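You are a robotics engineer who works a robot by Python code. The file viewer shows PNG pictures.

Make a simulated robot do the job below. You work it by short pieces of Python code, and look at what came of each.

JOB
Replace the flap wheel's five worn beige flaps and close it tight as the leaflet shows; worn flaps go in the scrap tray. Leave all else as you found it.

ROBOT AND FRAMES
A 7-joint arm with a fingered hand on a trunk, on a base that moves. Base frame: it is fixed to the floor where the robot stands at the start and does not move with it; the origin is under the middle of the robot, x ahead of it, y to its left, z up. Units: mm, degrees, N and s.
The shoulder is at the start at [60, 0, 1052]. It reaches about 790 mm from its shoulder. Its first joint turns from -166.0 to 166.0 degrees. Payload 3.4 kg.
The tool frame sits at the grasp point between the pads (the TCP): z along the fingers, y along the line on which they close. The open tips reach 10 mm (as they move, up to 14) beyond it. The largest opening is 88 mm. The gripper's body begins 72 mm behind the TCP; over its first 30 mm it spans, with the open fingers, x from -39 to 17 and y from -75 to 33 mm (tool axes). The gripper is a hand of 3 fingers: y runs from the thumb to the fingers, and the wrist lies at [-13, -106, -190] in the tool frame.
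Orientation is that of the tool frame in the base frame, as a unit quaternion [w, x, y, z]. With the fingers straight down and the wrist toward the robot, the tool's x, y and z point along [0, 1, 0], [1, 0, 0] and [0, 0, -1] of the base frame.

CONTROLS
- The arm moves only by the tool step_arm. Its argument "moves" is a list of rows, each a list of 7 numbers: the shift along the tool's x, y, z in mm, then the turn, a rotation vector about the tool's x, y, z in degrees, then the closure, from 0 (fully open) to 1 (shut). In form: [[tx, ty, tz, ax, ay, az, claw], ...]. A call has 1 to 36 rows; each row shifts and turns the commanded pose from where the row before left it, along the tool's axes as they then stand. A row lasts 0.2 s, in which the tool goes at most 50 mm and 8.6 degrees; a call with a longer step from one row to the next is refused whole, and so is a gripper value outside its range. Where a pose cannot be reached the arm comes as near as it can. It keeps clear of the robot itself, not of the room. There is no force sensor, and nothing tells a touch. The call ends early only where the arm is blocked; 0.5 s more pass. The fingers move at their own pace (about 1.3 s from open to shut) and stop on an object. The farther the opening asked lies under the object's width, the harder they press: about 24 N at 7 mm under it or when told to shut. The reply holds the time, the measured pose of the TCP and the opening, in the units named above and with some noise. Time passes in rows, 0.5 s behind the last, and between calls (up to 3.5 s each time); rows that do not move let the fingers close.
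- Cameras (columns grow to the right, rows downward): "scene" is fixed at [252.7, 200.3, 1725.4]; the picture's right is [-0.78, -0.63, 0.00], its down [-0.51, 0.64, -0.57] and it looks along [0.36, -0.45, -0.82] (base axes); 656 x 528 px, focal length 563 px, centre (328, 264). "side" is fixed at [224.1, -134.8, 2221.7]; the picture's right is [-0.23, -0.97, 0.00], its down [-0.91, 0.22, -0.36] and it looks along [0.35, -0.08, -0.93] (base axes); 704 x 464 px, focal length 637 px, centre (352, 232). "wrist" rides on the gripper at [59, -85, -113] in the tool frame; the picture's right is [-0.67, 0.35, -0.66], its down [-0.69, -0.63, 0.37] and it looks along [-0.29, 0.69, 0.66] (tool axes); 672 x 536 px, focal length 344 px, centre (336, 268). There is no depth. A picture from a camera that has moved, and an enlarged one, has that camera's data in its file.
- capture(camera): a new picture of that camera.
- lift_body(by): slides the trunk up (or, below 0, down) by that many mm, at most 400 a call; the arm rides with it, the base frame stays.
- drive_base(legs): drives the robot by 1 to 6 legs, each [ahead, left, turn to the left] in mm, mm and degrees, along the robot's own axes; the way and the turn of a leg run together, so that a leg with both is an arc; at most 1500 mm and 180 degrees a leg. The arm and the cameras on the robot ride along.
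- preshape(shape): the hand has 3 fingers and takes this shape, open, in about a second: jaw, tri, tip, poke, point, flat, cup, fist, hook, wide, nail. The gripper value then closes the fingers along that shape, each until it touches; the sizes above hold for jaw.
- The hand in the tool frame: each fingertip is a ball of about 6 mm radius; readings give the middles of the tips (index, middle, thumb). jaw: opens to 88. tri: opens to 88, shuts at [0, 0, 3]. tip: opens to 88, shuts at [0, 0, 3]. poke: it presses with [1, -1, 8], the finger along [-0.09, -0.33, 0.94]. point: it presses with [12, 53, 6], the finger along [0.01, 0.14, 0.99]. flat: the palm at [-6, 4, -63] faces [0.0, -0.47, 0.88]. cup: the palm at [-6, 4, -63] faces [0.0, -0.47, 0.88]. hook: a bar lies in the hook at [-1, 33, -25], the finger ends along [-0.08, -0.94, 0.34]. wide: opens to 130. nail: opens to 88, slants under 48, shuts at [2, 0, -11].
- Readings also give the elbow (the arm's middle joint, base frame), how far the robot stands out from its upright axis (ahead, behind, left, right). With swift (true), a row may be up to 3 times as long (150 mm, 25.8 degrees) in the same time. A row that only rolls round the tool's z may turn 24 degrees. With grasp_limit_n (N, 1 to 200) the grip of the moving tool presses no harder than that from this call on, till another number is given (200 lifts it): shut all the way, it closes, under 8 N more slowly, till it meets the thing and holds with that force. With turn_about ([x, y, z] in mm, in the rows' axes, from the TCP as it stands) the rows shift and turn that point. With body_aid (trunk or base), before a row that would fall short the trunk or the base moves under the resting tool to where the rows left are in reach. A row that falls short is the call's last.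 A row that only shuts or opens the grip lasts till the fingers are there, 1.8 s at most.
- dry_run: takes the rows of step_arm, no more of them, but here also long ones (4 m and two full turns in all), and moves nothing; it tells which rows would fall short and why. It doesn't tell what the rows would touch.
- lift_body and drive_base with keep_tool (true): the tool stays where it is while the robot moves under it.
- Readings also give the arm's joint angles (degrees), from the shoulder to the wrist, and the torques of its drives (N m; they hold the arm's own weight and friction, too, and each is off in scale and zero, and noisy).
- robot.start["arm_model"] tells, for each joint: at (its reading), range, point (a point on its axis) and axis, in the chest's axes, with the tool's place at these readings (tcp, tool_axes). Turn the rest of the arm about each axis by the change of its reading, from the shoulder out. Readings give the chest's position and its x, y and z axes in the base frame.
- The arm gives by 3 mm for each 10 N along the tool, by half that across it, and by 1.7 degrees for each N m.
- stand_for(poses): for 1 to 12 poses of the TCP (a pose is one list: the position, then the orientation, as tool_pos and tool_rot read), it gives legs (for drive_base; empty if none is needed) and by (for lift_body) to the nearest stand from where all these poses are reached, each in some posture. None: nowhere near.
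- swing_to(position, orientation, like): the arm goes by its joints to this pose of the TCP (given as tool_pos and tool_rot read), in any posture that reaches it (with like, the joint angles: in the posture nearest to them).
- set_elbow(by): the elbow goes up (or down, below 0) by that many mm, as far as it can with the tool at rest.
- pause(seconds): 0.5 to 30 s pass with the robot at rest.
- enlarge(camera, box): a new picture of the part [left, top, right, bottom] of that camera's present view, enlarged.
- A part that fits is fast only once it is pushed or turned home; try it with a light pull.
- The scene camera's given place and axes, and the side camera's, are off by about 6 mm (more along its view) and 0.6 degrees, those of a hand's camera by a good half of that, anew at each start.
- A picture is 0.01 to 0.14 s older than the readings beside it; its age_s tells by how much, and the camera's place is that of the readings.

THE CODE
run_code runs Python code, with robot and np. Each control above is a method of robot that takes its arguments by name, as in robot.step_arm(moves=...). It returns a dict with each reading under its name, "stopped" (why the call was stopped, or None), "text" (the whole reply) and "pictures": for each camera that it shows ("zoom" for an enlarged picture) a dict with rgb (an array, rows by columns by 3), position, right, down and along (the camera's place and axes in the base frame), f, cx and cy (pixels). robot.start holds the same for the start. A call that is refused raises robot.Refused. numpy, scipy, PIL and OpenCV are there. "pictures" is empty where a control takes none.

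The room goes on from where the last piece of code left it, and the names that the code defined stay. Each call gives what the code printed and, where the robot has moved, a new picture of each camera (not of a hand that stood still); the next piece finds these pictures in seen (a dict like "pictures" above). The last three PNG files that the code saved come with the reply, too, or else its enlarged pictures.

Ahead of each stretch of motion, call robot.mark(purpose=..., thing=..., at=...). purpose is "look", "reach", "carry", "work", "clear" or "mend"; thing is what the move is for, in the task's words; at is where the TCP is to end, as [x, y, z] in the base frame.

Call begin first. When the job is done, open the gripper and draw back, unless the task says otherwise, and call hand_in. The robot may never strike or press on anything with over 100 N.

Request:
begin()

```text
The code runs in /workdir/runs/start0.
time: 0.0
tool_pos: [369.8, -280.5, 1038.8]
tool_rot: [0.0, 0.707, 0.707, 0.0]
grip_width: 87.6
shape: jaw
fingertips: [[4.5, 49.2, 2.3], [-8.7, 49.4, 3.2], [0.3, -49.9, 1.2]]
joint angles: [56.3, 4.9, 1.3, 106.4, 38.4, 52.3, -74.7]
joint torques: [0.15, -8.01, -0.46, -4.54, 0.25, -0.18, -0.01]
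elbow: [93.8, -47.1, 1309.1]
trunk travel left (down, up): [-525.0, 65.0]
robot x, y, heading: [-1.8, -2.8, 0.3]
stands out: [435.0, 245.0, 238.0, 341.0]
chest position: [0.3, 0.2, 1051.0]
chest axes: [[1.0, 0.0, 0.0006], [0.0, 1.0, -0.0001], [-0.0006, 0.0001, 1.0]]
at 0 s; pictures: scene, wrist, side
```

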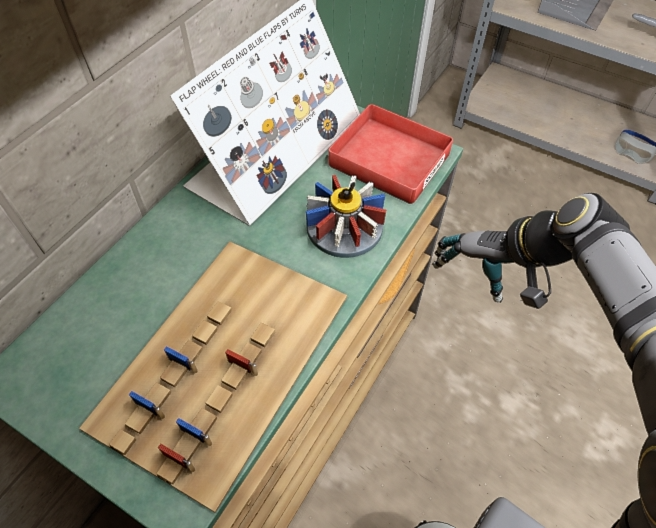

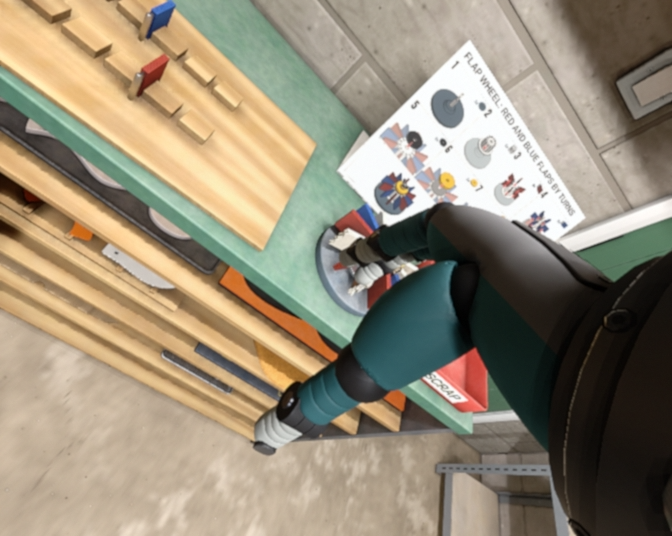

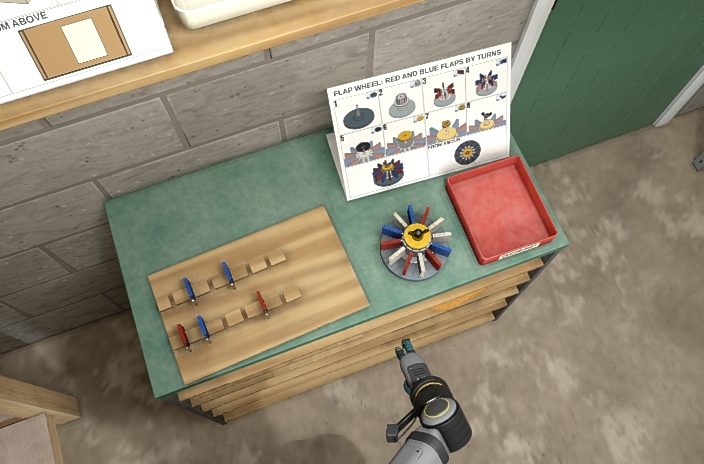

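```python
from PIL import Image
import json
def sv(r,name):
    p=r['pictures']['zoom']
    Image.fromarray(p['rgb']).save(name); print(name,p['rgb'].shape,p['f'],p['cx'],p['cy'])
    return p
a=sv(robot.enlarge(camera='side',box=[320,35,520,205]),'a.png')
b=sv(robot.enlarge(camera='scene',box=[165,0,375,225]),'b.png')
c=sv(robot.enlarge(camera='side',box=[366,195,466,290]),'c.png')
print(robot.start.keys())
print(robot.start['arm_model'])
```

```text
a.png (464, 704, 3) 1739.8 166.4 537.7
b.png (528, 656, 3) 1320.3 464.1 619.5
c.png (464, 704, 3) 3113.3 39.4 180.7
dict_keys(['stopped', 'text', 'time', 'tool_pos', 'tool_rot', 'grip_width', 'shape', 'fingertips', 'joint angles', 'joint torques', 'elbow', 'trunk travel left (down, up)', 'robot x, y, heading', 'stands out', 'chest position', 'chest axes', 'pictures', 'arm_model'])
{'at': [56.26, 4.92, 1.28, 106.35, 38.41, 52.27, -74.67], 'range': [[-164.0, 164.0], [-84.0, 118.0], [-147.0, 147.0], [2.0, 147.0], [-164.0, 164.0], [-115.0, 115.0], [-172.0, 172.0]], 'point': [[60.5, -0.1, -153.2], [60.6, -0.1, 0.3], [64.4, -5.7, 78.1], [92.7, -46.7, 256.8], [153.0, -132.7, 252.6], [266.0, -293.8, 175.9], [308.1, -293.8, 119.9]], 'axis': [[-0.0006, 0.0001, -1.0], [0.8316, 0.5554, -0.0004], [0.0482, -0.0715, 0.9963], [0.819, 0.5738, 0.0015], [0.535, -0.7627, -0.3632], [0.7705, 0.2643, 0.58], [0.6014, 0.0, -0.799]], 'slides': [False, False, False, False, False, False, False], 'tcp': [371.8, -281.1, -14.0], 'tool_axes': [[0.0, 1.0, 0.0001], [1.0, 0.0, -0.0005], [-0.0005, 0.0001, -1.0]]}
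at 0 s; pictures: a.png, b.png, c.png
```

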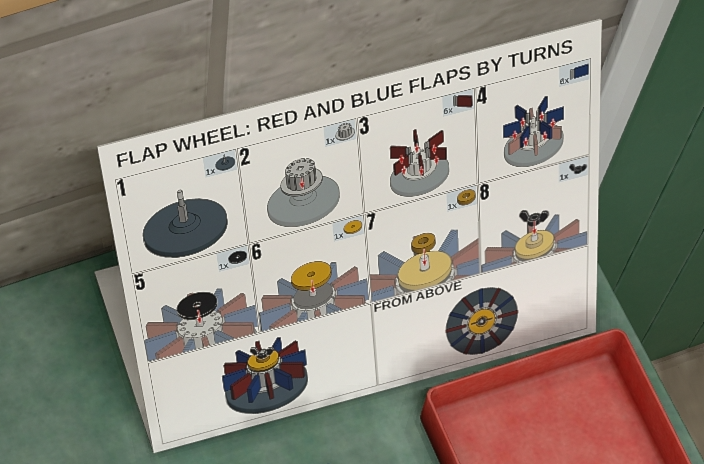

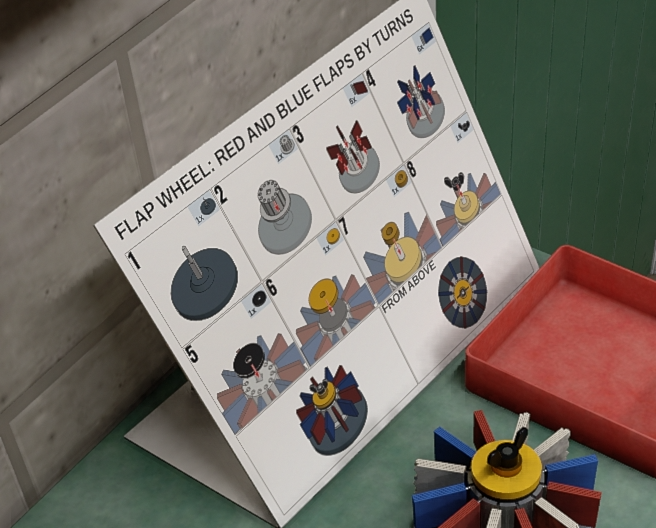

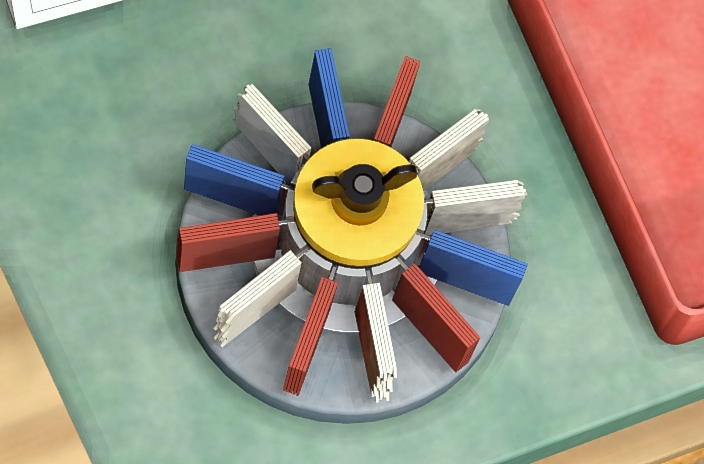

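```python
a=sv(robot.enlarge(camera='side',box=[330,75,430,145]),'a.png')
b=sv(robot.enlarge(camera='side',box=[415,55,515,130]),'b.png')
c=sv(robot.enlarge(camera='side',box=[335,120,435,195]),'c.png')
```

```text
a.png (464, 704, 3) 4225.1 166.4 1040.7
b.png (464, 704, 3) 3943.5 -347.1 1095.0
c.png (464, 704, 3) 3943.5 147.8 692.9
at 0 s; pictures: a.png, b.png, c.png
```

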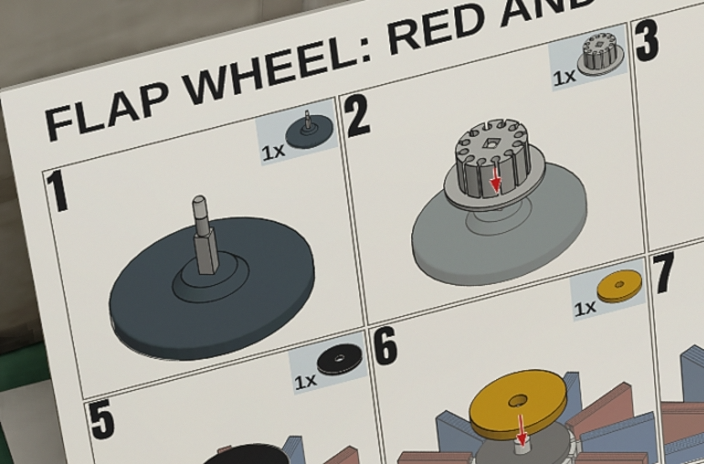

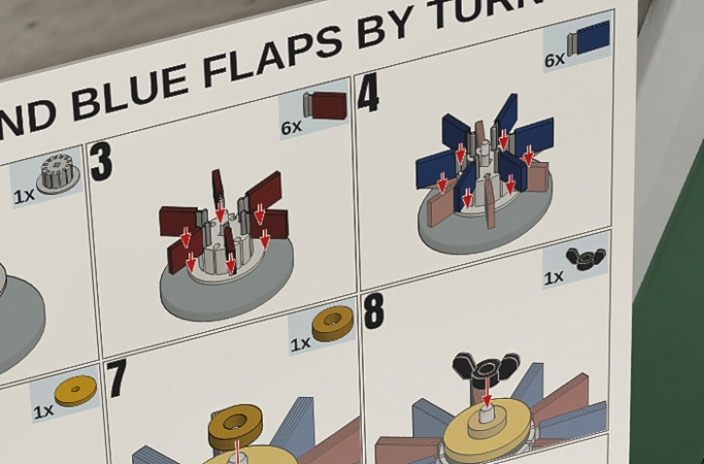

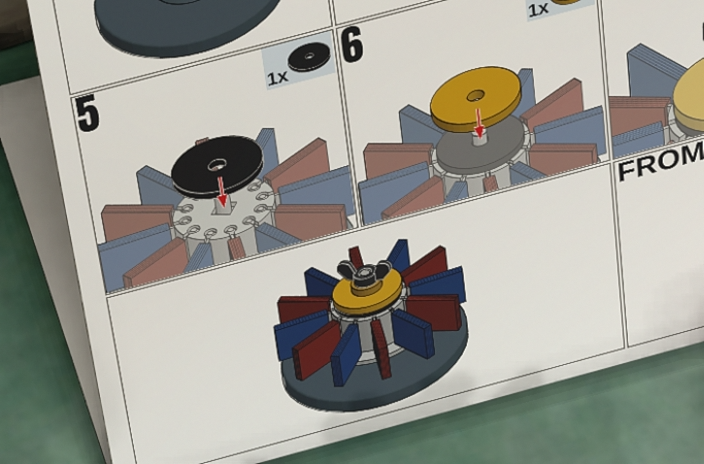

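```python
a=sv(robot.enlarge(camera='side',box=[415,100,515,175]),'a.png')
b=sv(robot.enlarge(camera='scene',box=[295,165,395,260]),'b.png')
c=sv(robot.enlarge(camera='scene',box=[100,295,290,490]),'c.png')
```

```text
a.png (464, 704, 3) 3943.5 -347.1 816.6
b.png (528, 656, 3) 3127.1 233.5 550.2
c.png (528, 656, 3) 1523.5 688.1 -83.9
at 0 s; pictures: a.png, b.png, c.png
```

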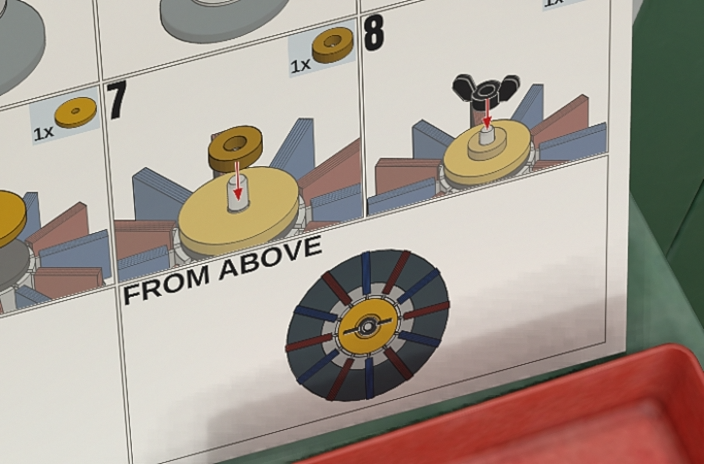

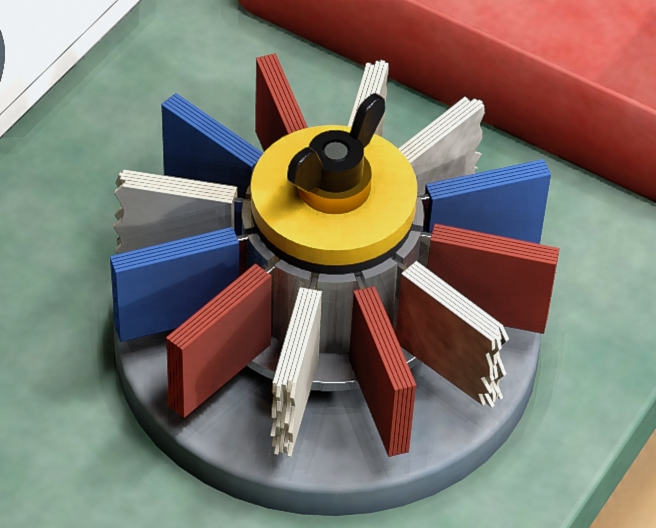

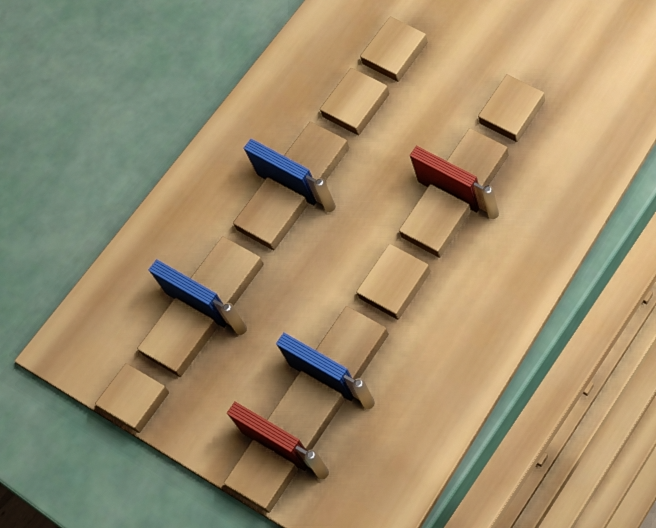

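```python
a=sv(robot.enlarge(camera='scene',box=[150,325,270,400]),'a.png')
b=sv(robot.enlarge(camera='scene',box=[115,380,225,485]),'b.png')
c=sv(robot.enlarge(camera='side',box=[165,255,285,360]),'c.png')
for k,p in robot.start['pictures'].items():
    print(k,{kk:v for kk,v in p.items() if kk!='rgb'})
```

```text
a.png (528, 656, 3) 3075.8 973.1 -274.5
b.png (528, 656, 3) 2829.3 1122.5 -583.3
c.png (464, 704, 3) 2816.8 913.2 -101.6
scene {'position': array([ 252.7,  200.3, 1725.4]), 'right': array([-0.7799, -0.6259,  0.    ]), 'down': array([-0.5126,  0.6388, -0.5738]), 'along': array([ 0.3591, -0.4475, -0.819 ]), 'f': 562.6, 'cx': 328.0, 'cy': 264.0, 'age_s': 0.049}
wrist {'position': array([ 287.1, -222.1, 1151.5]), 'right': array([ 0.3493, -0.6702,  0.6548]), 'down': array([-0.63  , -0.6853, -0.3654]), 'along': array([ 0.6936, -0.2849, -0.6616]), 'f': 343.8, 'cx': 336.0, 'cy': 268.0, 'age_s': 0.049}
side {'position': array([ 224.1, -134.8, 2221.7]), 'right': array([-0.2345, -0.9721,  0.    ]), 'down': array([-0.9088,  0.2192, -0.3552]), 'along': array([ 0.3453, -0.0833, -0.9348]), 'f': 637.4, 'cx': 352.0, 'cy': 232.0, 'age_s': 0.034}
at 0 s; pictures: a.png, b.png, c.png
```

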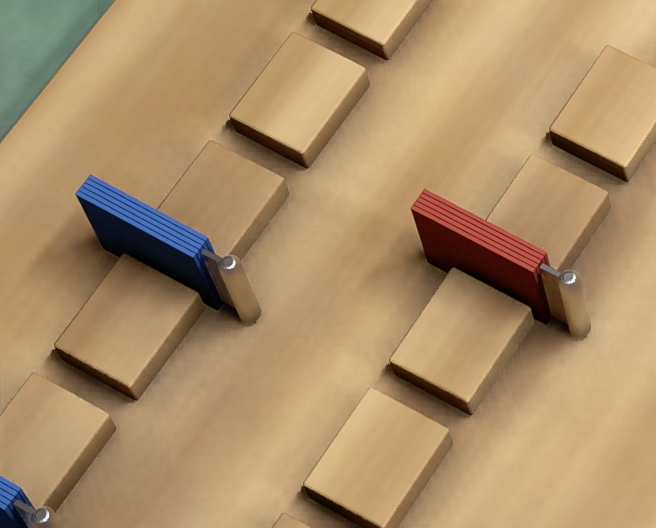

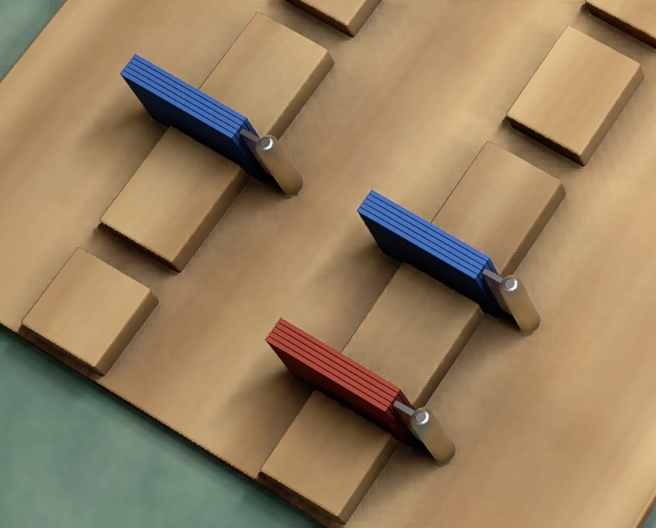

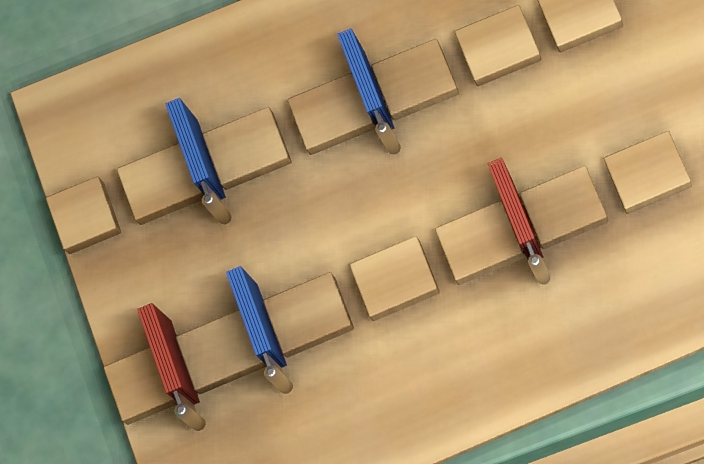

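```python
from scipy.spatial.transform import Rotation as Rot
np.set_printoptions(precision=2,suppress=True,linewidth=150)
P0=robot.start['pictures']
def cam(name,f=None,cx=None,cy=None):
    p=dict(P0[name]); 
    if f: p.update(f=f,cx=cx,cy=cy)
    return p
def ray(p,u,v):
    d=np.array(p['right'])*(u-p['cx'])/p['f']+np.array(p['down'])*(v-p['cy'])/p['f']+np.array(p['along'])
    return np.array(p['position'],float),d/np.linalg.norm(d)
def tri(*rs):
    A=np.zeros((3,3));b=np.zeros(3)
    for o,d in rs:
        M=np.eye(3)-np.outer(d,d);A+=M;b+=M@o
    x=np.linalg.solve(A,b)
    return x,[round(float(np.linalg.norm(np.cross(x-o,d))),2) for o,d in rs]
def onz(p,u,v,z):
    o,d=ray(p,u,v);return o+d*(z-o[2])/d[2]
def proj(p,X):
    X=np.asarray(X,float)-np.array(p['position'])
    z=X@np.array(p['along'])
    return np.stack([p['cx']+p['f']*(X@np.array(p['right']))/z,p['cy']+p['f']*(X@np.array(p['down']))/z],-1)
sA=cam('scene',3075.8,973.1,-274.5);sB=cam('scene',2829.3,1122.5,-583.3);dC=cam('side',2816.8,913.2,-101.6)
sW=cam('scene',3127.1,233.5,550.2);dW=cam('side',3113.3,39.4,180.7)
corr=[('B1',sA,(229,263),dC,(382,129)),('R1',sA,(568,278),dC,(535,261)),('B2',sB,(266,143),dC,(208,200)),('B3',sB,(510,285),dC,(271,373)),('R2',sB,(421,417),dC,(181,410)),
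('B1tip',sA,(84,184),dC,(345,31)),('R1tip',sA,(418,198),dC,(496,160)),('B2tip',sB,(128,64),dC,(174,100)),('B3tip',sB,(365,199),dC,(235,269)),('R2tip',sB,(273,328),dC,(145,306)),
('R1bot',sA,(581,331),dC,(543,277)),
('spindle',sW,(336,151),dW,(363,184)),
('bluetip',sW,(169,99),dW,(322,50)),('redtip',sW,(266,56),dW,(412,58)),('blue2',sW,(548,168),dW,(524,272)),('red2',sW,(558,256),dW,(472,342)),('red3',sW,(403,387),dW,(296,371)),('red4',sW,(175,340),dW,(181,236)),('blue3',sW,(112,262),dW,(189,153)),
('boardc1',cam('scene'),(231,241),cam('side'),(323,206)),('boardc2',cam('scene'),(347,294),cam('side'),(369,305)),('boardc3',cam('scene'),(80,429),cam('side'),(148,276)),('boardc4',cam('scene'),(216,512),cam('side'),(185,382)),
('tablec',cam('scene'),(463,147),cam('side'),(569,244)),
('leaf1',cam('scene'),(171,95),cam('side'),(326,88)),('leaf2',cam('scene'),(249,224),cam('side'),(348,200)),
]
for n,p,a,q,b in corr:
    print(n,*tri(ray(p,*a),ray(q,*b)))
```

```text
B1 [664.38  30.67 889.43] [5.01, 5.01]
R1 [584.17 -29.72 884.11] [5.85, 5.85]
B2 [646.11 117.66 896.26] [4.49, 4.49]
B3 [557.21 101.52 893.58] [5.37, 5.37]
R2 [548.39 144.61 897.86] [5.05, 5.05]
B1tip [718.2   39.99 888.9 ] [4.42, 4.42]
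R1tip [637.69 -20.56 884.5 ] [5.34, 5.34]
B2tip [700.81 127.07 892.79] [4.06, 4.06]
B3tip [610.35 110.52 894.  ] [4.85, 4.85]
R2tip [600.93 154.03 898.62] [4.55, 4.55]
R1bot [584.8  -29.42 846.1 ] [5.28, 5.28]
spindle [ 672.55 -387.66  928.73] [6.09, 6.09]
bluetip [ 751.42 -393.08  897.53] [6.01, 6.01]
redtip [ 738.66 -433.04  895.4 ] [6.03, 6.03]
blue2 [ 627.05 -453.86  893.92] [6.6, 6.6]
red2 [ 600.07 -421.39  895.66] [6.44, 6.44]
red3 [ 605.57 -340.59  897.9 ] [7.25, 7.25]
red4 [ 677.09 -306.27  901.49] [6.26, 6.26]
blue3 [ 715.6  -319.67  901.1 ] [6.62, 6.62]
boardc1 [ 815.36 -204.46  847.89] [4.67, 4.67]
boardc2 [ 562.89 -252.    843.27] [6.82, 6.82]
boardc3 [734.8  212.38 858.85] [3.05, 3.05]
boardc4 [485.76 166.01 851.17] [2.16, 2.16]
tablec [ 602.65 -743.07  822.28] [9.34, 9.34]
leaf1 [ 968.26 -257.05 1089.84] [2.23, 2.23]
leaf2 [ 824.54 -265.63  833.65] [6.6, 6.6]
at 0 s; pictures: none, as the robot has not moved
```

```python
hs=sv(robot.enlarge(camera='scene',box=[425,205,555,315]),'a.png')
hd=sv(robot.enlarge(camera='side',box=[365,330,485,450]),'b.png')
hw=sv(robot.enlarge(camera='wrist',box=[230,180,480,470]),'c.png')
```

```text
a.png (528, 656, 3) 2700.7 -449.6 283.2
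b.png (464, 704, 3) 2464.7 69.7 -378.9
c.png (536, 672, 3) 635.4 300.9 162.6
at 0 s; pictures: a.png, b.png, c.png
```

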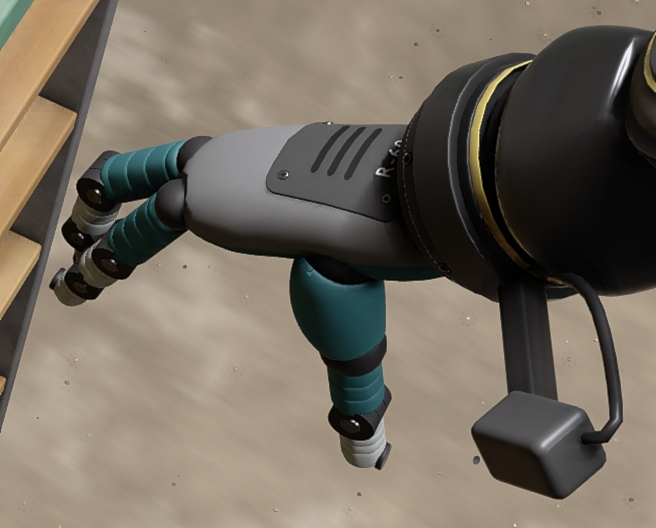

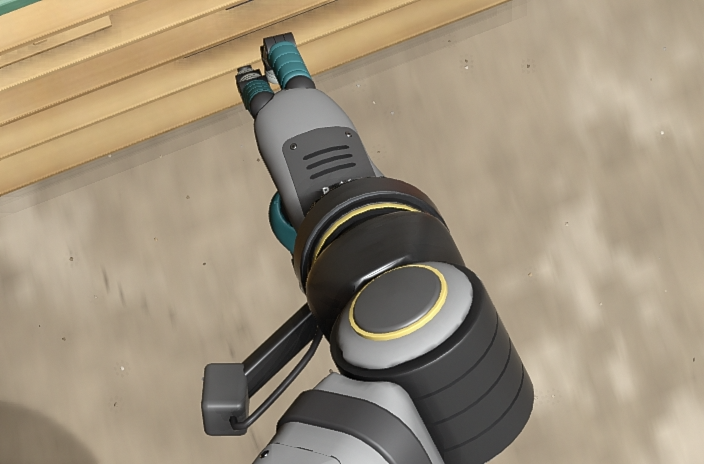

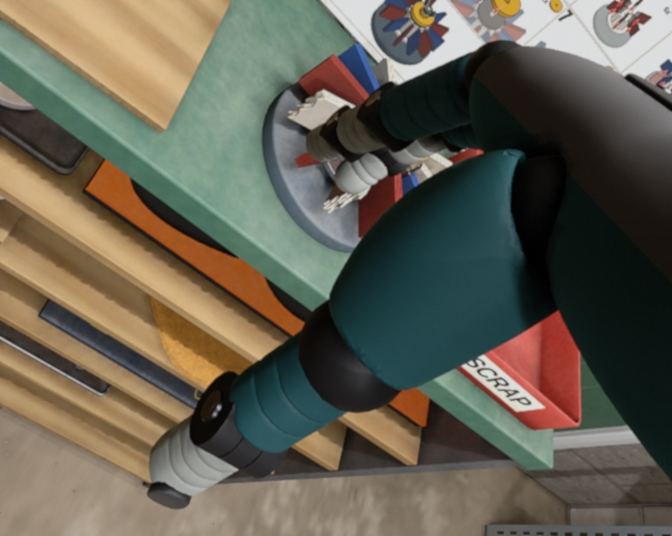

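```python
w1=sv(robot.enlarge(camera='wrist',box=[100,0,250,150]),'a.png')
w2=sv(robot.enlarge(camera='wrist',box=[240,120,420,320]),'b.png')
w3=sv(robot.enlarge(camera='scene',box=[200,330,656,528]),'c.png')
```

```text
a.png (536, 672, 3) 1228.4 911.3 957.7
b.png (536, 672, 3) 921.3 352.1 396.6
c.png (528, 656, 3) 809.4 184.1 148.2
at 0 s; pictures: a.png, b.png, c.png
```

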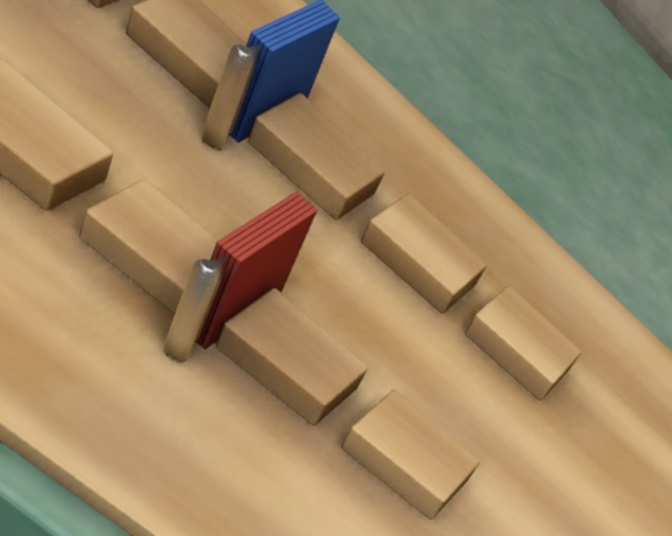

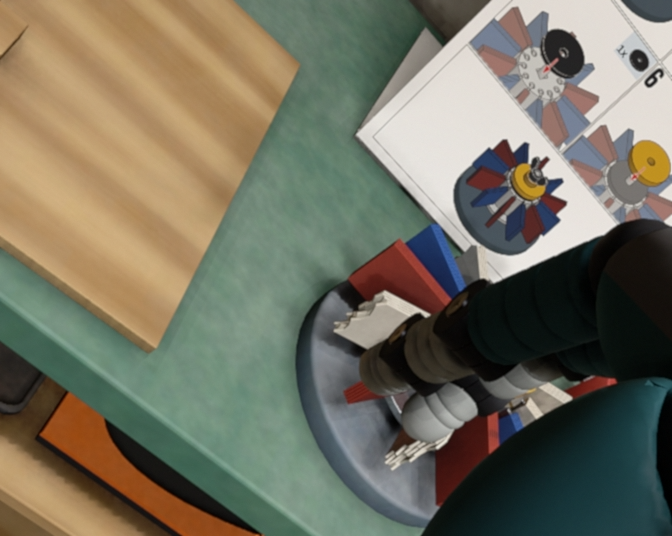

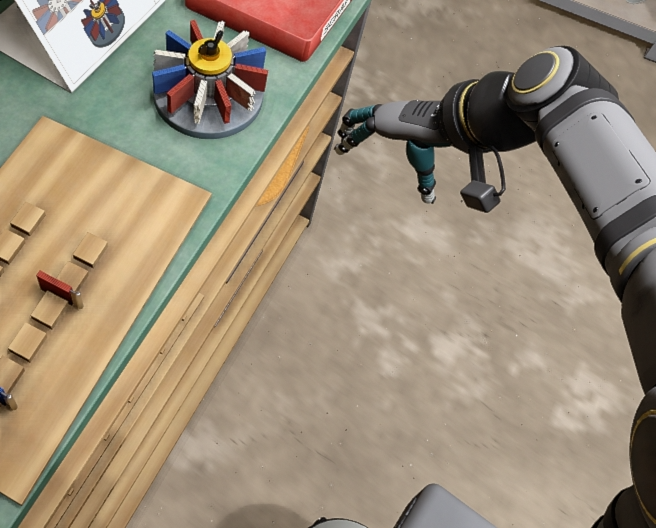

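```python
from scipy.optimize import least_squares
def Rq(q): return Rot.from_quat([q[1],q[2],q[3],q[0]]).as_matrix()
def qR(R):
    q=Rot.from_matrix(R).as_quat(); return [float(q[3]),float(q[0]),float(q[1]),float(q[2])]
def meta(p,name): 
    m={k:(np.array(v,float) if k in('position','right','down','along') else v) for k,v in p.items() if k!='rgb'}; m['name']=name; return m
D={'scene':np.zeros(6),'side':np.zeros(6),'wrist':np.zeros(6)}
def cor(m,d=None):
    if d is None: d=D[m['name']]
    R=np.stack([m['right'],m['down'],m['along']],1)
    U,_,Vt=np.linalg.svd(R);R=U@Vt
    R2=R@Rot.from_rotvec(np.radians(d[3:])).as_matrix()
    o=dict(m);o.update(position=m['position']+R@d[:3],right=R2[:,0],down=R2[:,1],along=R2[:,2]);return o
for i in range(5):
    r=robot.capture(camera='wrist'); p=r['pictures']['wrist']
    print(p['position'],np.round(p['right']*1000),np.round(p['along']*1000),r.get('tool_pos'),r.get('tool_rot'))
print(r['text'])
S0=meta(P0['scene'],'scene');D0=meta(P0['side'],'side');W0=meta(P0['wrist'],'wrist')
T0=np.array(robot.start['tool_pos']);R0=Rq(robot.start['tool_rot'])
for t in robot.start['fingertips']:
    X=T0+R0@np.array(t); print(proj(hs,X),proj(hd,X),proj(hw,X))
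```

```text
[ 287.1 -222.1 1151.5] [ 349. -670.  655.] [ 694. -285. -662.] None None
[ 287.1 -222.1 1151.5] [ 349. -670.  655.] [ 694. -285. -662.] None None
[ 287.1 -222.1 1151.5] [ 349. -670.  655.] [ 694. -285. -662.] None None
[ 287.1 -222.1 1151.5] [ 349. -670.  655.] [ 694. -285. -662.] None None
[ 287.1 -222.1 1151.5] [ 349. -670.  655.] [ 694. -285. -662.] None None
taken
[ 93.78 301.86] [259.81  63.19] [324.85 148.23]
[115.4  276.05] [285.99  56.73] [352.5  179.93]
[386.18 462.48] [324.02 266.45] [166.87 499.37]
at 0 s; pictures: none, as the robot has not moved
```

```python
def M(p,n): return meta(p,n)
sA,sB,sW=[M(x,'scene') for x in(sA,sB,sW)];dC,dW=[M(x,'side') for x in (dC,dW)]
hs=M(hs,'scene');hd=M(hd,'side');hw=M(hw,'wrist');w1=M(w1,'wrist');w2=M(w2,'wrist')
OBS=[]  # name, cam meta, u, v, sigma(px)
for n,p,a,q,b in corr:
    if n in('R1bot',): continue
    p=M(p,'scene');q=M(q,'side')
    s=1.5 if p['f']>1000 else 1.0
    if n=='boardc4' or n=='tablec': s=3
    OBS+=[(n,p,*a,s),(n,q,*b,s)]
OBS+=[('B1',w1,241,50,2),('R1',w1,207,266,2),('R1tip',w1,307,201,2),('B1tip',w1,331,7,3),('boardc1',w2,299,66,2),('boardc2',w2,157,345,2),('leaf2',w2,358,135,3),('leaf1',W0,470,41,1.2)]
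KNOWN={}
ft=robot.start['fingertips']
KNOWN['i0']=T0+R0@np.array(ft[0]);KNOWN['m0']=T0+R0@np.array(ft[1]);KNOWN['t0']=T0+R0@np.array(ft[2])
OBS+=[('i0',hs,69,290,5),('t0',hs,362,451,5),('i0',hw,324,143,5),('m0',hw,353,177,5),('t0',hw,170,478,12)]
GROUPS=[(['B1','R1','B2','B3','R2','B1tip','R1tip','B2tip','B3tip','R2tip'],0.6),(['bluetip','redtip','blue2','red2','red3','red4','blue3'],0.6),(['boardc1','boardc2','boardc3'],1.0)]
PRI={'scene':np.array([5,5,8,.5,.5,.5]),'side':np.array([5,5,8,.5,.5,.5]),'wrist':np.array([2.5,2.5,4,.3,.3,.3])}
def bundle(OBS,KNOWN,GROUPS,verbose=True,extra=None):
    names=sorted({o[0] for o in OBS}-set(KNOWN))
    X0=[]
    for n in names:
        X0.append(tri(*[ray(cor(o[1]),o[2],o[3]) for o in OBS if o[0]==n])[0])
    x0=np.concatenate([D['scene'],D['side'],D['wrist'],np.ravel(X0)])
    def unpack(x):
        d={'scene':x[:6],'side':x[6:12],'wrist':x[12:18]}
        pts=dict(KNOWN);pts.update({n:x[18+3*i:21+3*i] for i,n in enumerate(names)})
        return d,pts
    def res(x):
        d,pts=unpack(x);r=[];cache={}
        for n,m,u,v,s in OBS:
            if id(m) not in cache: cache[id(m)]=cor(m,d[m['name']])
            r+=list((proj(cache[id(m)],pts[n])-[u,v])/s)
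        for g,s in GROUPS:
            z=np.array([pts[n][2] for n in g]);r+=list((z-z.mean())/s)
        for k in d: r+=list(d[k]/PRI[k])
        if extra: r+=list(extra(pts))
        return np.array(r)
    sol=least_squares(res,x0,loss='soft_l1',f_scale=2)
    d,pts=unpack(sol.x)
    if verbose:
        r=res(sol.x)
        print('cost',sol.cost,[(o[0],o[1]['name'],np.round(r[2*i:2*i+2]*o[4],1).tolist()) for i,o in enumerate(OBS) if np.abs(r[2*i:2*i+2]).max()>1.5])
        print(d)
    return d,pts
d,pts=bundle(OBS,KNOWN,GROUPS)
D.update(d)
for n,x in pts.items(): print(n,x)
```

```text
cost 12.659452766716122 []
{'scene': array([ 1.23,  1.82, -1.17, -0.1 ,  0.34,  0.02]), 'side': array([ 3.48, -1.9 ,  4.56,  0.34,  0.22,  0.06]), 'wrist': array([-0.57,  1.36, -6.41,  0.01,  0.14, -0.11])}
i0 [ 419.  -276.  1036.5]
m0 [ 419.2 -289.2 1035.6]
t0 [ 319.9 -280.2 1037.6]
B1 [683.6   21.94 844.46]
B1tip [739.33  31.61 844.6 ]
B2 [667.52 112.9  844.6 ]
B2tip [723.26 122.69 844.42]
B3 [573.4   96.19 844.54]
B3tip [629.16 105.53 844.51]
R1 [598.17 -40.32 844.5 ]
R1tip [653.64 -30.77 844.63]
R2 [565.57 141.54 844.56]
R2tip [621.07 151.39 844.55]
blue2 [ 634.93 -471.51  872.27]
blue3 [ 729.12 -337.38  872.49]
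bluetip [ 763.82 -411.36  872.32]
boardc1 [ 836.33 -221.95  806.65]
boardc2 [ 574.31 -268.64  807.11]
boardc3 [759.68 212.07 806.75]
boardc4 [498.61 163.79 794.73]
leaf1 [ 991.15 -274.54 1062.68]
leaf2 [ 842.02 -282.46  801.36]
red2 [ 607.97 -439.07  872.42]
red3 [ 614.89 -357.33  872.39]
red4 [ 689.55 -323.67  872.55]
redtip [ 749.63 -451.28  872.23]
spindle [ 682.66 -405.16  905.18]
tablec [ 608.38 -764.92  802.33]
at 0 s; pictures: none, as the robot has not moved
```

```python
import cv2
def zoom(camera,box,name=None):
    r=robot.enlarge(camera=camera,box=[int(round(b)) for b in box]);p=r['pictures']['zoom']
    m=meta(p,camera);m['rgb']=p['rgb']
    if name: Image.fromarray(p['rgb']).save(name)
    return m
z1=zoom('scene',[322,178,372,228],'a.png');z2=zoom('side',[395,218,440,258],'b.png')
print(z1['f'],z2['f'])
```

```text
5941.5 7394.0
at 0 s; pictures: a.png, b.png
```

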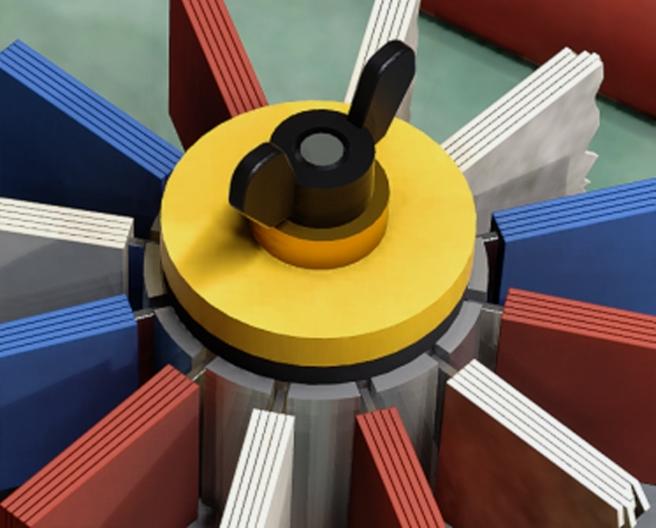

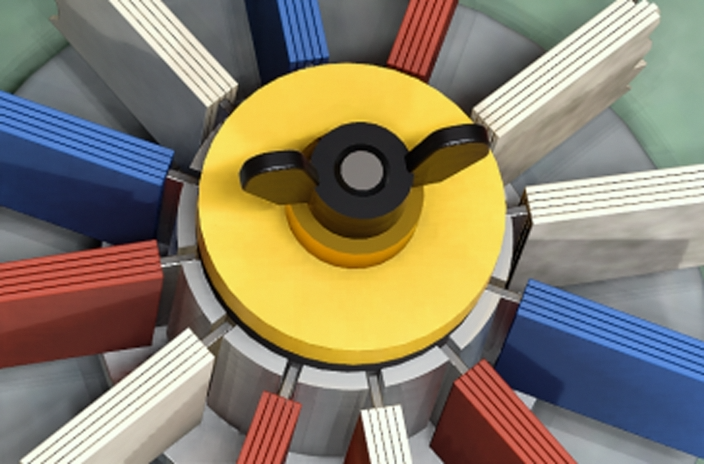

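```python
def circ(c,z,r,n=90):
    a=np.linspace(0,2*np.pi,n);return np.stack([c[0]+r*np.cos(a),c[1]+r*np.sin(a),np.full(n,z)],1)
def draw(m,curves,name,scale=1,col=(0,255,0),raw=False):
    im=np.ascontiguousarray(m['rgb']).copy()
    if scale!=1: im=cv2.resize(im,None,fx=scale,fy=scale,interpolation=cv2.INTER_CUBIC)
    c=m if raw else cor(m)
    for cv in curves:
        p=proj(c,np.atleast_2d(cv))*scale-0.5
        if len(p)==1: cv2.drawMarker(im,tuple(np.round(p[0]).astype(int).tolist()),col,cv2.MARKER_CROSS,9,1)
        else: cv2.polylines(im,[np.round(p*16).astype(np.int32)],False,col,1,cv2.LINE_AA,4)
    Image.fromarray(im).save(name)
E={'ytop':[(z1,[(161,220),(476,220),(318,338),(310,100),(200,296),(440,295),(420,130)]),(z2,[(199,200),(505,205),(352,350),(352,62),(245,307),(460,103)])],
'ybot':[(z1,[(318,366),(200,320)]),(z2,[(352,366)])],
'kbot':[(z1,[(318,384),(410,355)]),(z2,[(352,375)])],
'hub':[(z1,[(318,400),(144,270),(488,270),(230,378),(410,378)]),(z2,[(335,389),(178,230),(512,235),(250,358),(420,378)])],
'wtop':[(z1,[(320,241),(389,190),(275,229)]),(z2,[(355,253),(423,195),(288,200)])],
'wbot':[(z1,[(320,268)]),(z2,[(354,268)])],
'ntop':[(z1,[(322,109),(322,188),(375,148),(271,146)]),(z2,[(362,122),(362,219),(412,172),(311,170)])],
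'nbot':[(z1,[(322,228)]),(z2,[(358,239)])],
'sp':[(z1,[(301,149),(343,149),(322,133),(322,165)]),(z2,[(341,171),(383,171),(362,151),(362,191)])]}
zn=['ytop','ybot','kbot','hub','wtop','ntop','sp']
def f(x):
    c=x[:2];zy,zyb,zk,zw,zn_,zs,ry,rh,rw,rn,rs=x[2:]
    par={'ytop':(zy,ry),'ybot':(zyb,ry),'kbot':(zk,ry),'hub':(zk,rh),'wtop':(zw,rw),'wbot':(zy,rw),'ntop':(zn_,rn),'nbot':(zw,rn),'sp':(zs,rs)}
    r=[]
    for k,l in E.items():
        for m,ps in l:
            for p in ps:
                X=onz(cor(m),*p,par[k][0]);r.append(np.linalg.norm(X[:2]-c)-par[k][1])
    return r
s=least_squares(f,[682,-405,885,878,873,893,905,905,28,32,12,9,4]);print(s.x,np.abs(s.fun).max())
C=s.x[:2].copy()
for n,a,b in[('wingR',(401,45),(474,131)),('wingL',(246,160),(258,158))]:
    print(n,*tri(ray(cor(z1),*a),ray(cor(z2),*b)))
for n in['bluetip','redtip','blue2','red2','red3','red4','blue3']:
    v=pts[n][:2]-C;print(n,np.degrees(np.arctan2(v[1],v[0])),np.linalg.norm(v))
print(onz(cor(z1),377,412,872.4)[:2]-C, np.linalg.norm(onz(cor(z1),377,412,872.4)[:2]-C),np.linalg.norm(onz(cor(z1),357,415,872.4)-onz(cor(z1),396,408,872.4)))
for n,u,v in[('tray1',446,177),('tray2',519,155),('tray3',558,236),('tray4',481,265)]: print(n,onz(cor(D0),u,v,840))
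for n,u,v in[('tray1',329,152),('tray2',371,104),('tray3',455,140),('tray4',415,194)]: print(n,onz(cor(S0),u,v,840))
for n,u,v in[('e1',569,244),('e2',154,399),('e3',105,200)]: print(n,onz(cor(D0),u,v,800))
```

```text
[ 682.73 -405.27  886.49  878.5   873.11  894.17  905.35  905.16   29.58   32.81   12.89    9.72    3.98] 1.310548495477235
wingR [ 680.81 -425.68  917.51] [0.36, 0.36]
wingL [ 684.71 -384.2   919.11] [0.25, 0.25]
bluetip -4.294290169609612 81.31724367231978
redtip -34.51926240962278 81.19799072343241
blue2 -125.81095695415058 81.69173946366337
red2 -155.67114017617516 82.04857814375953
red3 144.75268056752859 83.0618427032093
red4 85.21992551567763 81.88517679020556
blue3 55.65309913359187 82.22699742811677
[-30.61  21.31] 37.29145390055433 7.493498299061338
tray1 [ 827.65 -522.17  840.  ]
tray2 [ 842.77 -712.1   840.  ]
tray3 [ 621.31 -730.59  840.  ]
tray4 [ 596.03 -535.52  840.  ]
tray1 [ 820.13 -524.2   840.  ]
tray2 [ 843.08 -714.77  840.  ]
tray3 [ 621.16 -733.83  840.  ]
tray4 [ 601.3  -539.65  840.  ]
e1 [ 607.46 -766.03  800.  ]
e2 [482.86 234.89 800.  ]
e3 [980.7  290.16 800.  ]
at 0 s; pictures: none, as the robot has not moved
```

```python
AM=robot.start['arm_model']
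AX=np.array(AM['axis']);AX/=np.linalg.norm(AX,axis=1)[:,None];PT=np.array(AM['point']);Q0=np.array(AM['at']);RG=np.array(AM['range'])
def fk(q):
    R=np.eye(3);t=np.zeros(3);P=[]
    for i in range(7):
        P.append(R@PT[i]+t)
        Ri=Rot.from_rotvec(AX[i]*np.radians(q[i]-Q0[i])).as_matrix()
        t=t+R@(PT[i]-Ri@PT[i]);R=R@Ri
    return R@np.array(AM['tcp'])+t,R@np.array(AM['tool_axes']).T,np.array(P)
def Rpsi(psi):
    a=np.radians(psi);y=np.array([np.cos(a),np.sin(a),0]);z=np.array([0,0,-1.]);return np.stack([np.cross(y,z),y,z],1)
def psi_of(R): return np.degrees(np.arctan2(R[1,1],R[0,1]))
def ik(p,R,q0,w=0.02):
    def f(q):
        pp,RR,_=fk(q);return np.r_[pp-p,200*Rot.from_matrix(RR@R.T).as_rotvec(),w*(q-q0)]
    s=least_squares(f,np.clip(q0,RG[:,0]+1e-3,RG[:,1]-1e-3),bounds=(RG[:,0],RG[:,1]));return s.x,np.linalg.norm(s.fun[:6])
def row(p0,Ra,p1,Rb,c):
    return list(Ra.T@(np.array(p1)-np.array(p0)))+list(np.degrees(Rot.from_matrix(Ra.T@Rb).as_rotvec()))+[float(c)]
# pretend base at (225,-200), heading 0
B=np.array([225,-200,0.])
tgt=np.array([C[0],C[1],903])-B
for sgn in(1,-1):
    rows=[row(T0,R0,tgt+[0,0,60],Rpsi(-5),0),[0,0,60,0,0,0,0]]+[[0,0,0,0,0,-sgn*15,0]]*18
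    print(robot.dry_run(moves=rows)['text'])
for sgn in(1,-1):
    q=Q0.copy()
    for psi in np.arange(-5,sgn*300,sgn*15):
        q,e=ik(tgt-[0,0,1051],Rpsi(psi),q)
        if (psi+5)%30==0: print(psi,q.round(0),round(e,1),fk(q)[2][3].round(0))
```

```text
would fall short: row 14, 15, 16, 17, 18, 19, 20 (row 14: joint 6, 7 at its end (1 is at the shoulder); short by 1.0 mm and 11.0 degrees; another posture of the arm reaches the last pose; with body_aid the robot looks for a place from which the rows are in reach)
fingertips at the last pose, as now bent (base frame): [[460.0, -255.0, 900.0], [446.0, -255.0, 899.0], [464.0, -156.0, 901.0]]
would fall short: row 17, 18, 19, 20 (row 17: joint 6, 7 at its end (1 is at the shoulder); short by 2.0 mm and 16.0 degrees; another posture of the arm reaches the last pose; with body_aid the robot looks for a place from which the rows are in reach)
fingertips at the last pose, as now bent (base frame): [[458.0, -157.0, 900.0], [472.0, -157.0, 899.0], [455.0, -256.0, 901.0]]
-5 [ 46.  18.  12. 117.  50.  19. -76.] 0.0 [145. -78. 237.]
25 [ 53.  27.  14. 105.  43.  41. -97.] 0.0 [ 157. -112.  218.]
55 [  52.   37.   16.   88.   31.   63. -111.] 0.0 [ 181. -141.  187.]
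85 [  48.   49.   17.   69.   19.   83. -125.] 0.0 [ 213. -155.  148.]
115 [  41.   58.   18.   52.    7.  101. -143.] 0.0 [ 246. -150.  110.]
145 [  34.   63.   17.   44.   -8.  111. -167.] 0.0 [ 269. -131.   91.]
175 [  50.   69.   64.   59.  -55.  115. -172.] 11.2 [ 244. -171.   78.]
205 [  60.   73.   81.   86.  -78.  115. -172.] 56.0 [ 214. -202.   69.]
235 [  62.   67.   76.  108.  -90.  108. -172.] 109.8 [ 203. -199.   96.]
265 [ -38.   52.  -69.  104. -164.  -44. -112.] 0.0 [246. 106. 153.]
295 [ -38.   37.  -66.  116. -164.  -21. -144.] 0.0 [212.  77. 200.]
-5 [ 46.  18.  12. 117.  50.  19. -76.] 0.0 [145. -78. 237.]
-35 [ -7.  18. -37. 121.  35.   8. -23.] 0.1 [171.  -7. 239.]
-65 [-42.  44. -73. 116.  37.  24.  20.] 0.0 [223. 102. 180.]
-95 [-42.  64. -80. 104.  36.  49.  54.] 0.0 [258. 135. 109.]
-125 [-33.  73. -81.  87.  35.  74.  82.] 0.0 [289. 109.  72.]
-155 [-20.  77. -80.  68.  39.  98. 107.] 0.0 [312.  55.  54.]
-185 [ -5.  78. -76.  52.  47. 115. 136.] 0.0 [319.  -9.  48.]
-215 [  9.  68. -48.  47.  39. 115. 172.] 2.8 [303. -64.  78.]
-245 [ -4.  73. -77.  73.  72. 115. 172.] 43.3 [313. -14.  70.]
-275 [ -8.  74. -82.  95.  88. 115. 172.] 96.8 [314.   1.  69.]
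at 0 s; pictures: scene, wrist, side
```

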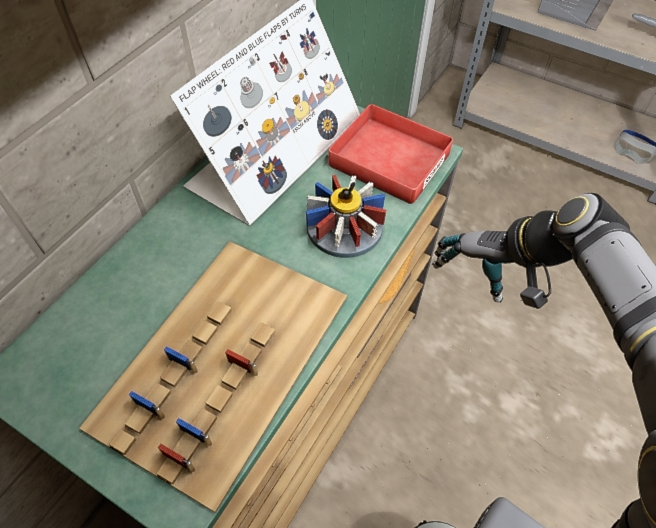

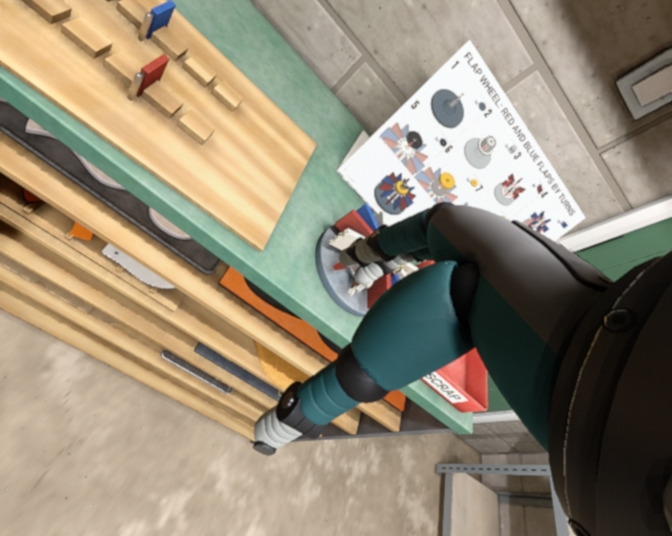

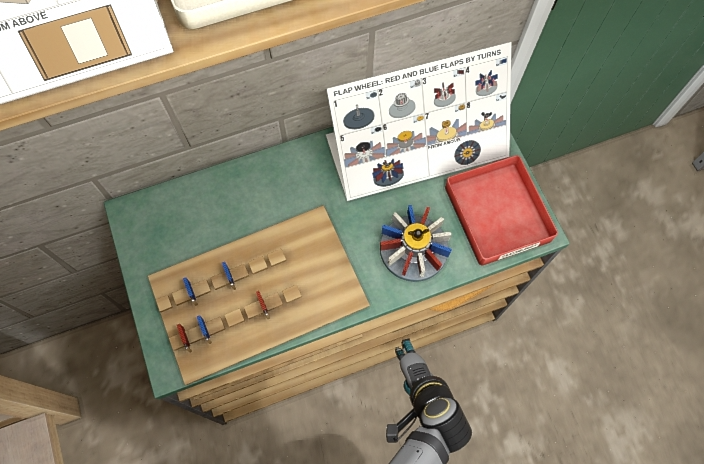

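```python
robot.mark(purpose='reach',thing='wing nut',at=[683,-405,902])
r=robot.drive_base(legs=[[188,-210,7]])
print(r['text'])
```

```text
time: 2.2
tool_pos: [606.2, -436.0, 1037.9]
tool_rot: [0.001, 0.662, 0.749, 0.001]
grip_width: 87.7
shape: jaw
fingertips: [[4.5, 49.2, 2.3], [-8.7, 49.4, 3.2], [0.3, -49.9, 1.2]]
joint angles: [56.3, 4.9, 1.3, 106.4, 38.5, 52.2, -74.7]
joint torques: [0.03, -8.0, -0.47, -4.51, 0.27, -0.15, -0.01]
elbow: [299.1, -238.7, 1310.0]
trunk travel left (down, up): [-525.0, 65.0]
robot x, y, heading: [202.8, -203.2, 7.0]
stands out: [435.0, 279.0, 276.0, 341.0]
chest position: [203.0, -203.2, 1051.5]
chest axes: [[0.9922, 0.1243, 0.0005], [-0.1243, 0.9922, 0.0], [-0.0004, -0.0001, 1.0]]
at 2 s; pictures: scene, wrist, side
```

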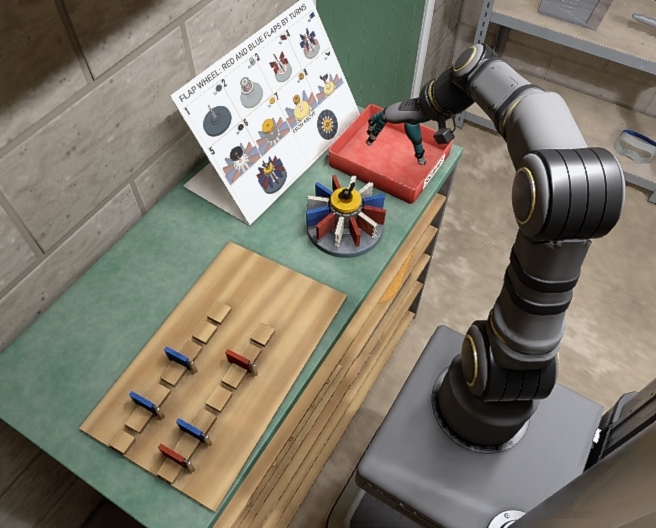

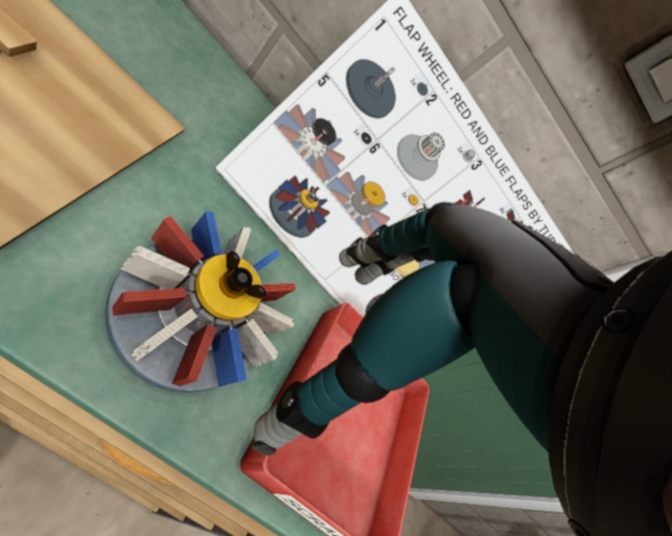

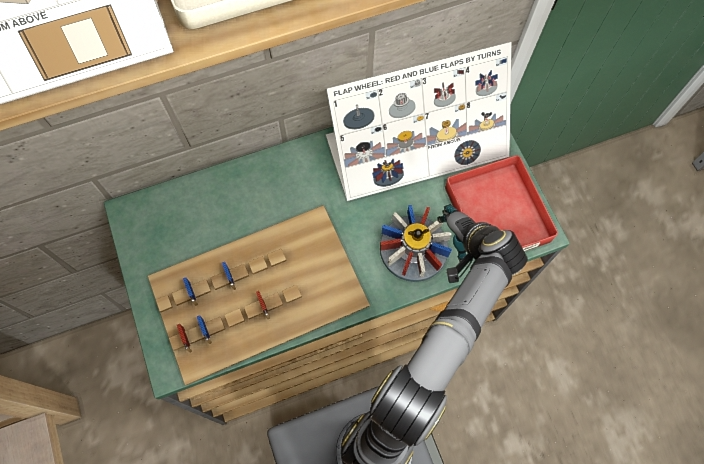

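```python
LAST=r
def pose(r=None):
    r=r or LAST
    return np.array(r['tool_pos'],float),Rq(r['tool_rot'])
wa=zoom('wrist',[105,205,305,395],'a.png')
sa=zoom('scene',[355,85,465,175],'b.png')
da=zoom('side',[425,195,525,290],'c.png')
print(proj(cor(wa),[pts[n] for n in['spindle','bluetip','redtip','blue2','red2','red3','red4','blue3']]))
T,R=pose()
for t in r['fingertips']:
    X=T+R@np.array(t); print(proj(cor(sa),X),proj(cor(da),X))
W1=meta(seen['wrist'],'wrist')
```

```text
[[448.89 216.28]
 [548.66 138.52]
 [596.01 236.99]
 [445.76 507.15]
 [306.13 502.21]
 [108.74 267.47]
 [237.71  43.86]
 [354.97  25.16]]
[ 84.21 338.42] [173.34 121.36]
[104.7  314.54] [202.3  111.26]
[388.46 452.44] [282.43 331.93]
at 2 s; pictures: a.png, b.png, c.png
```

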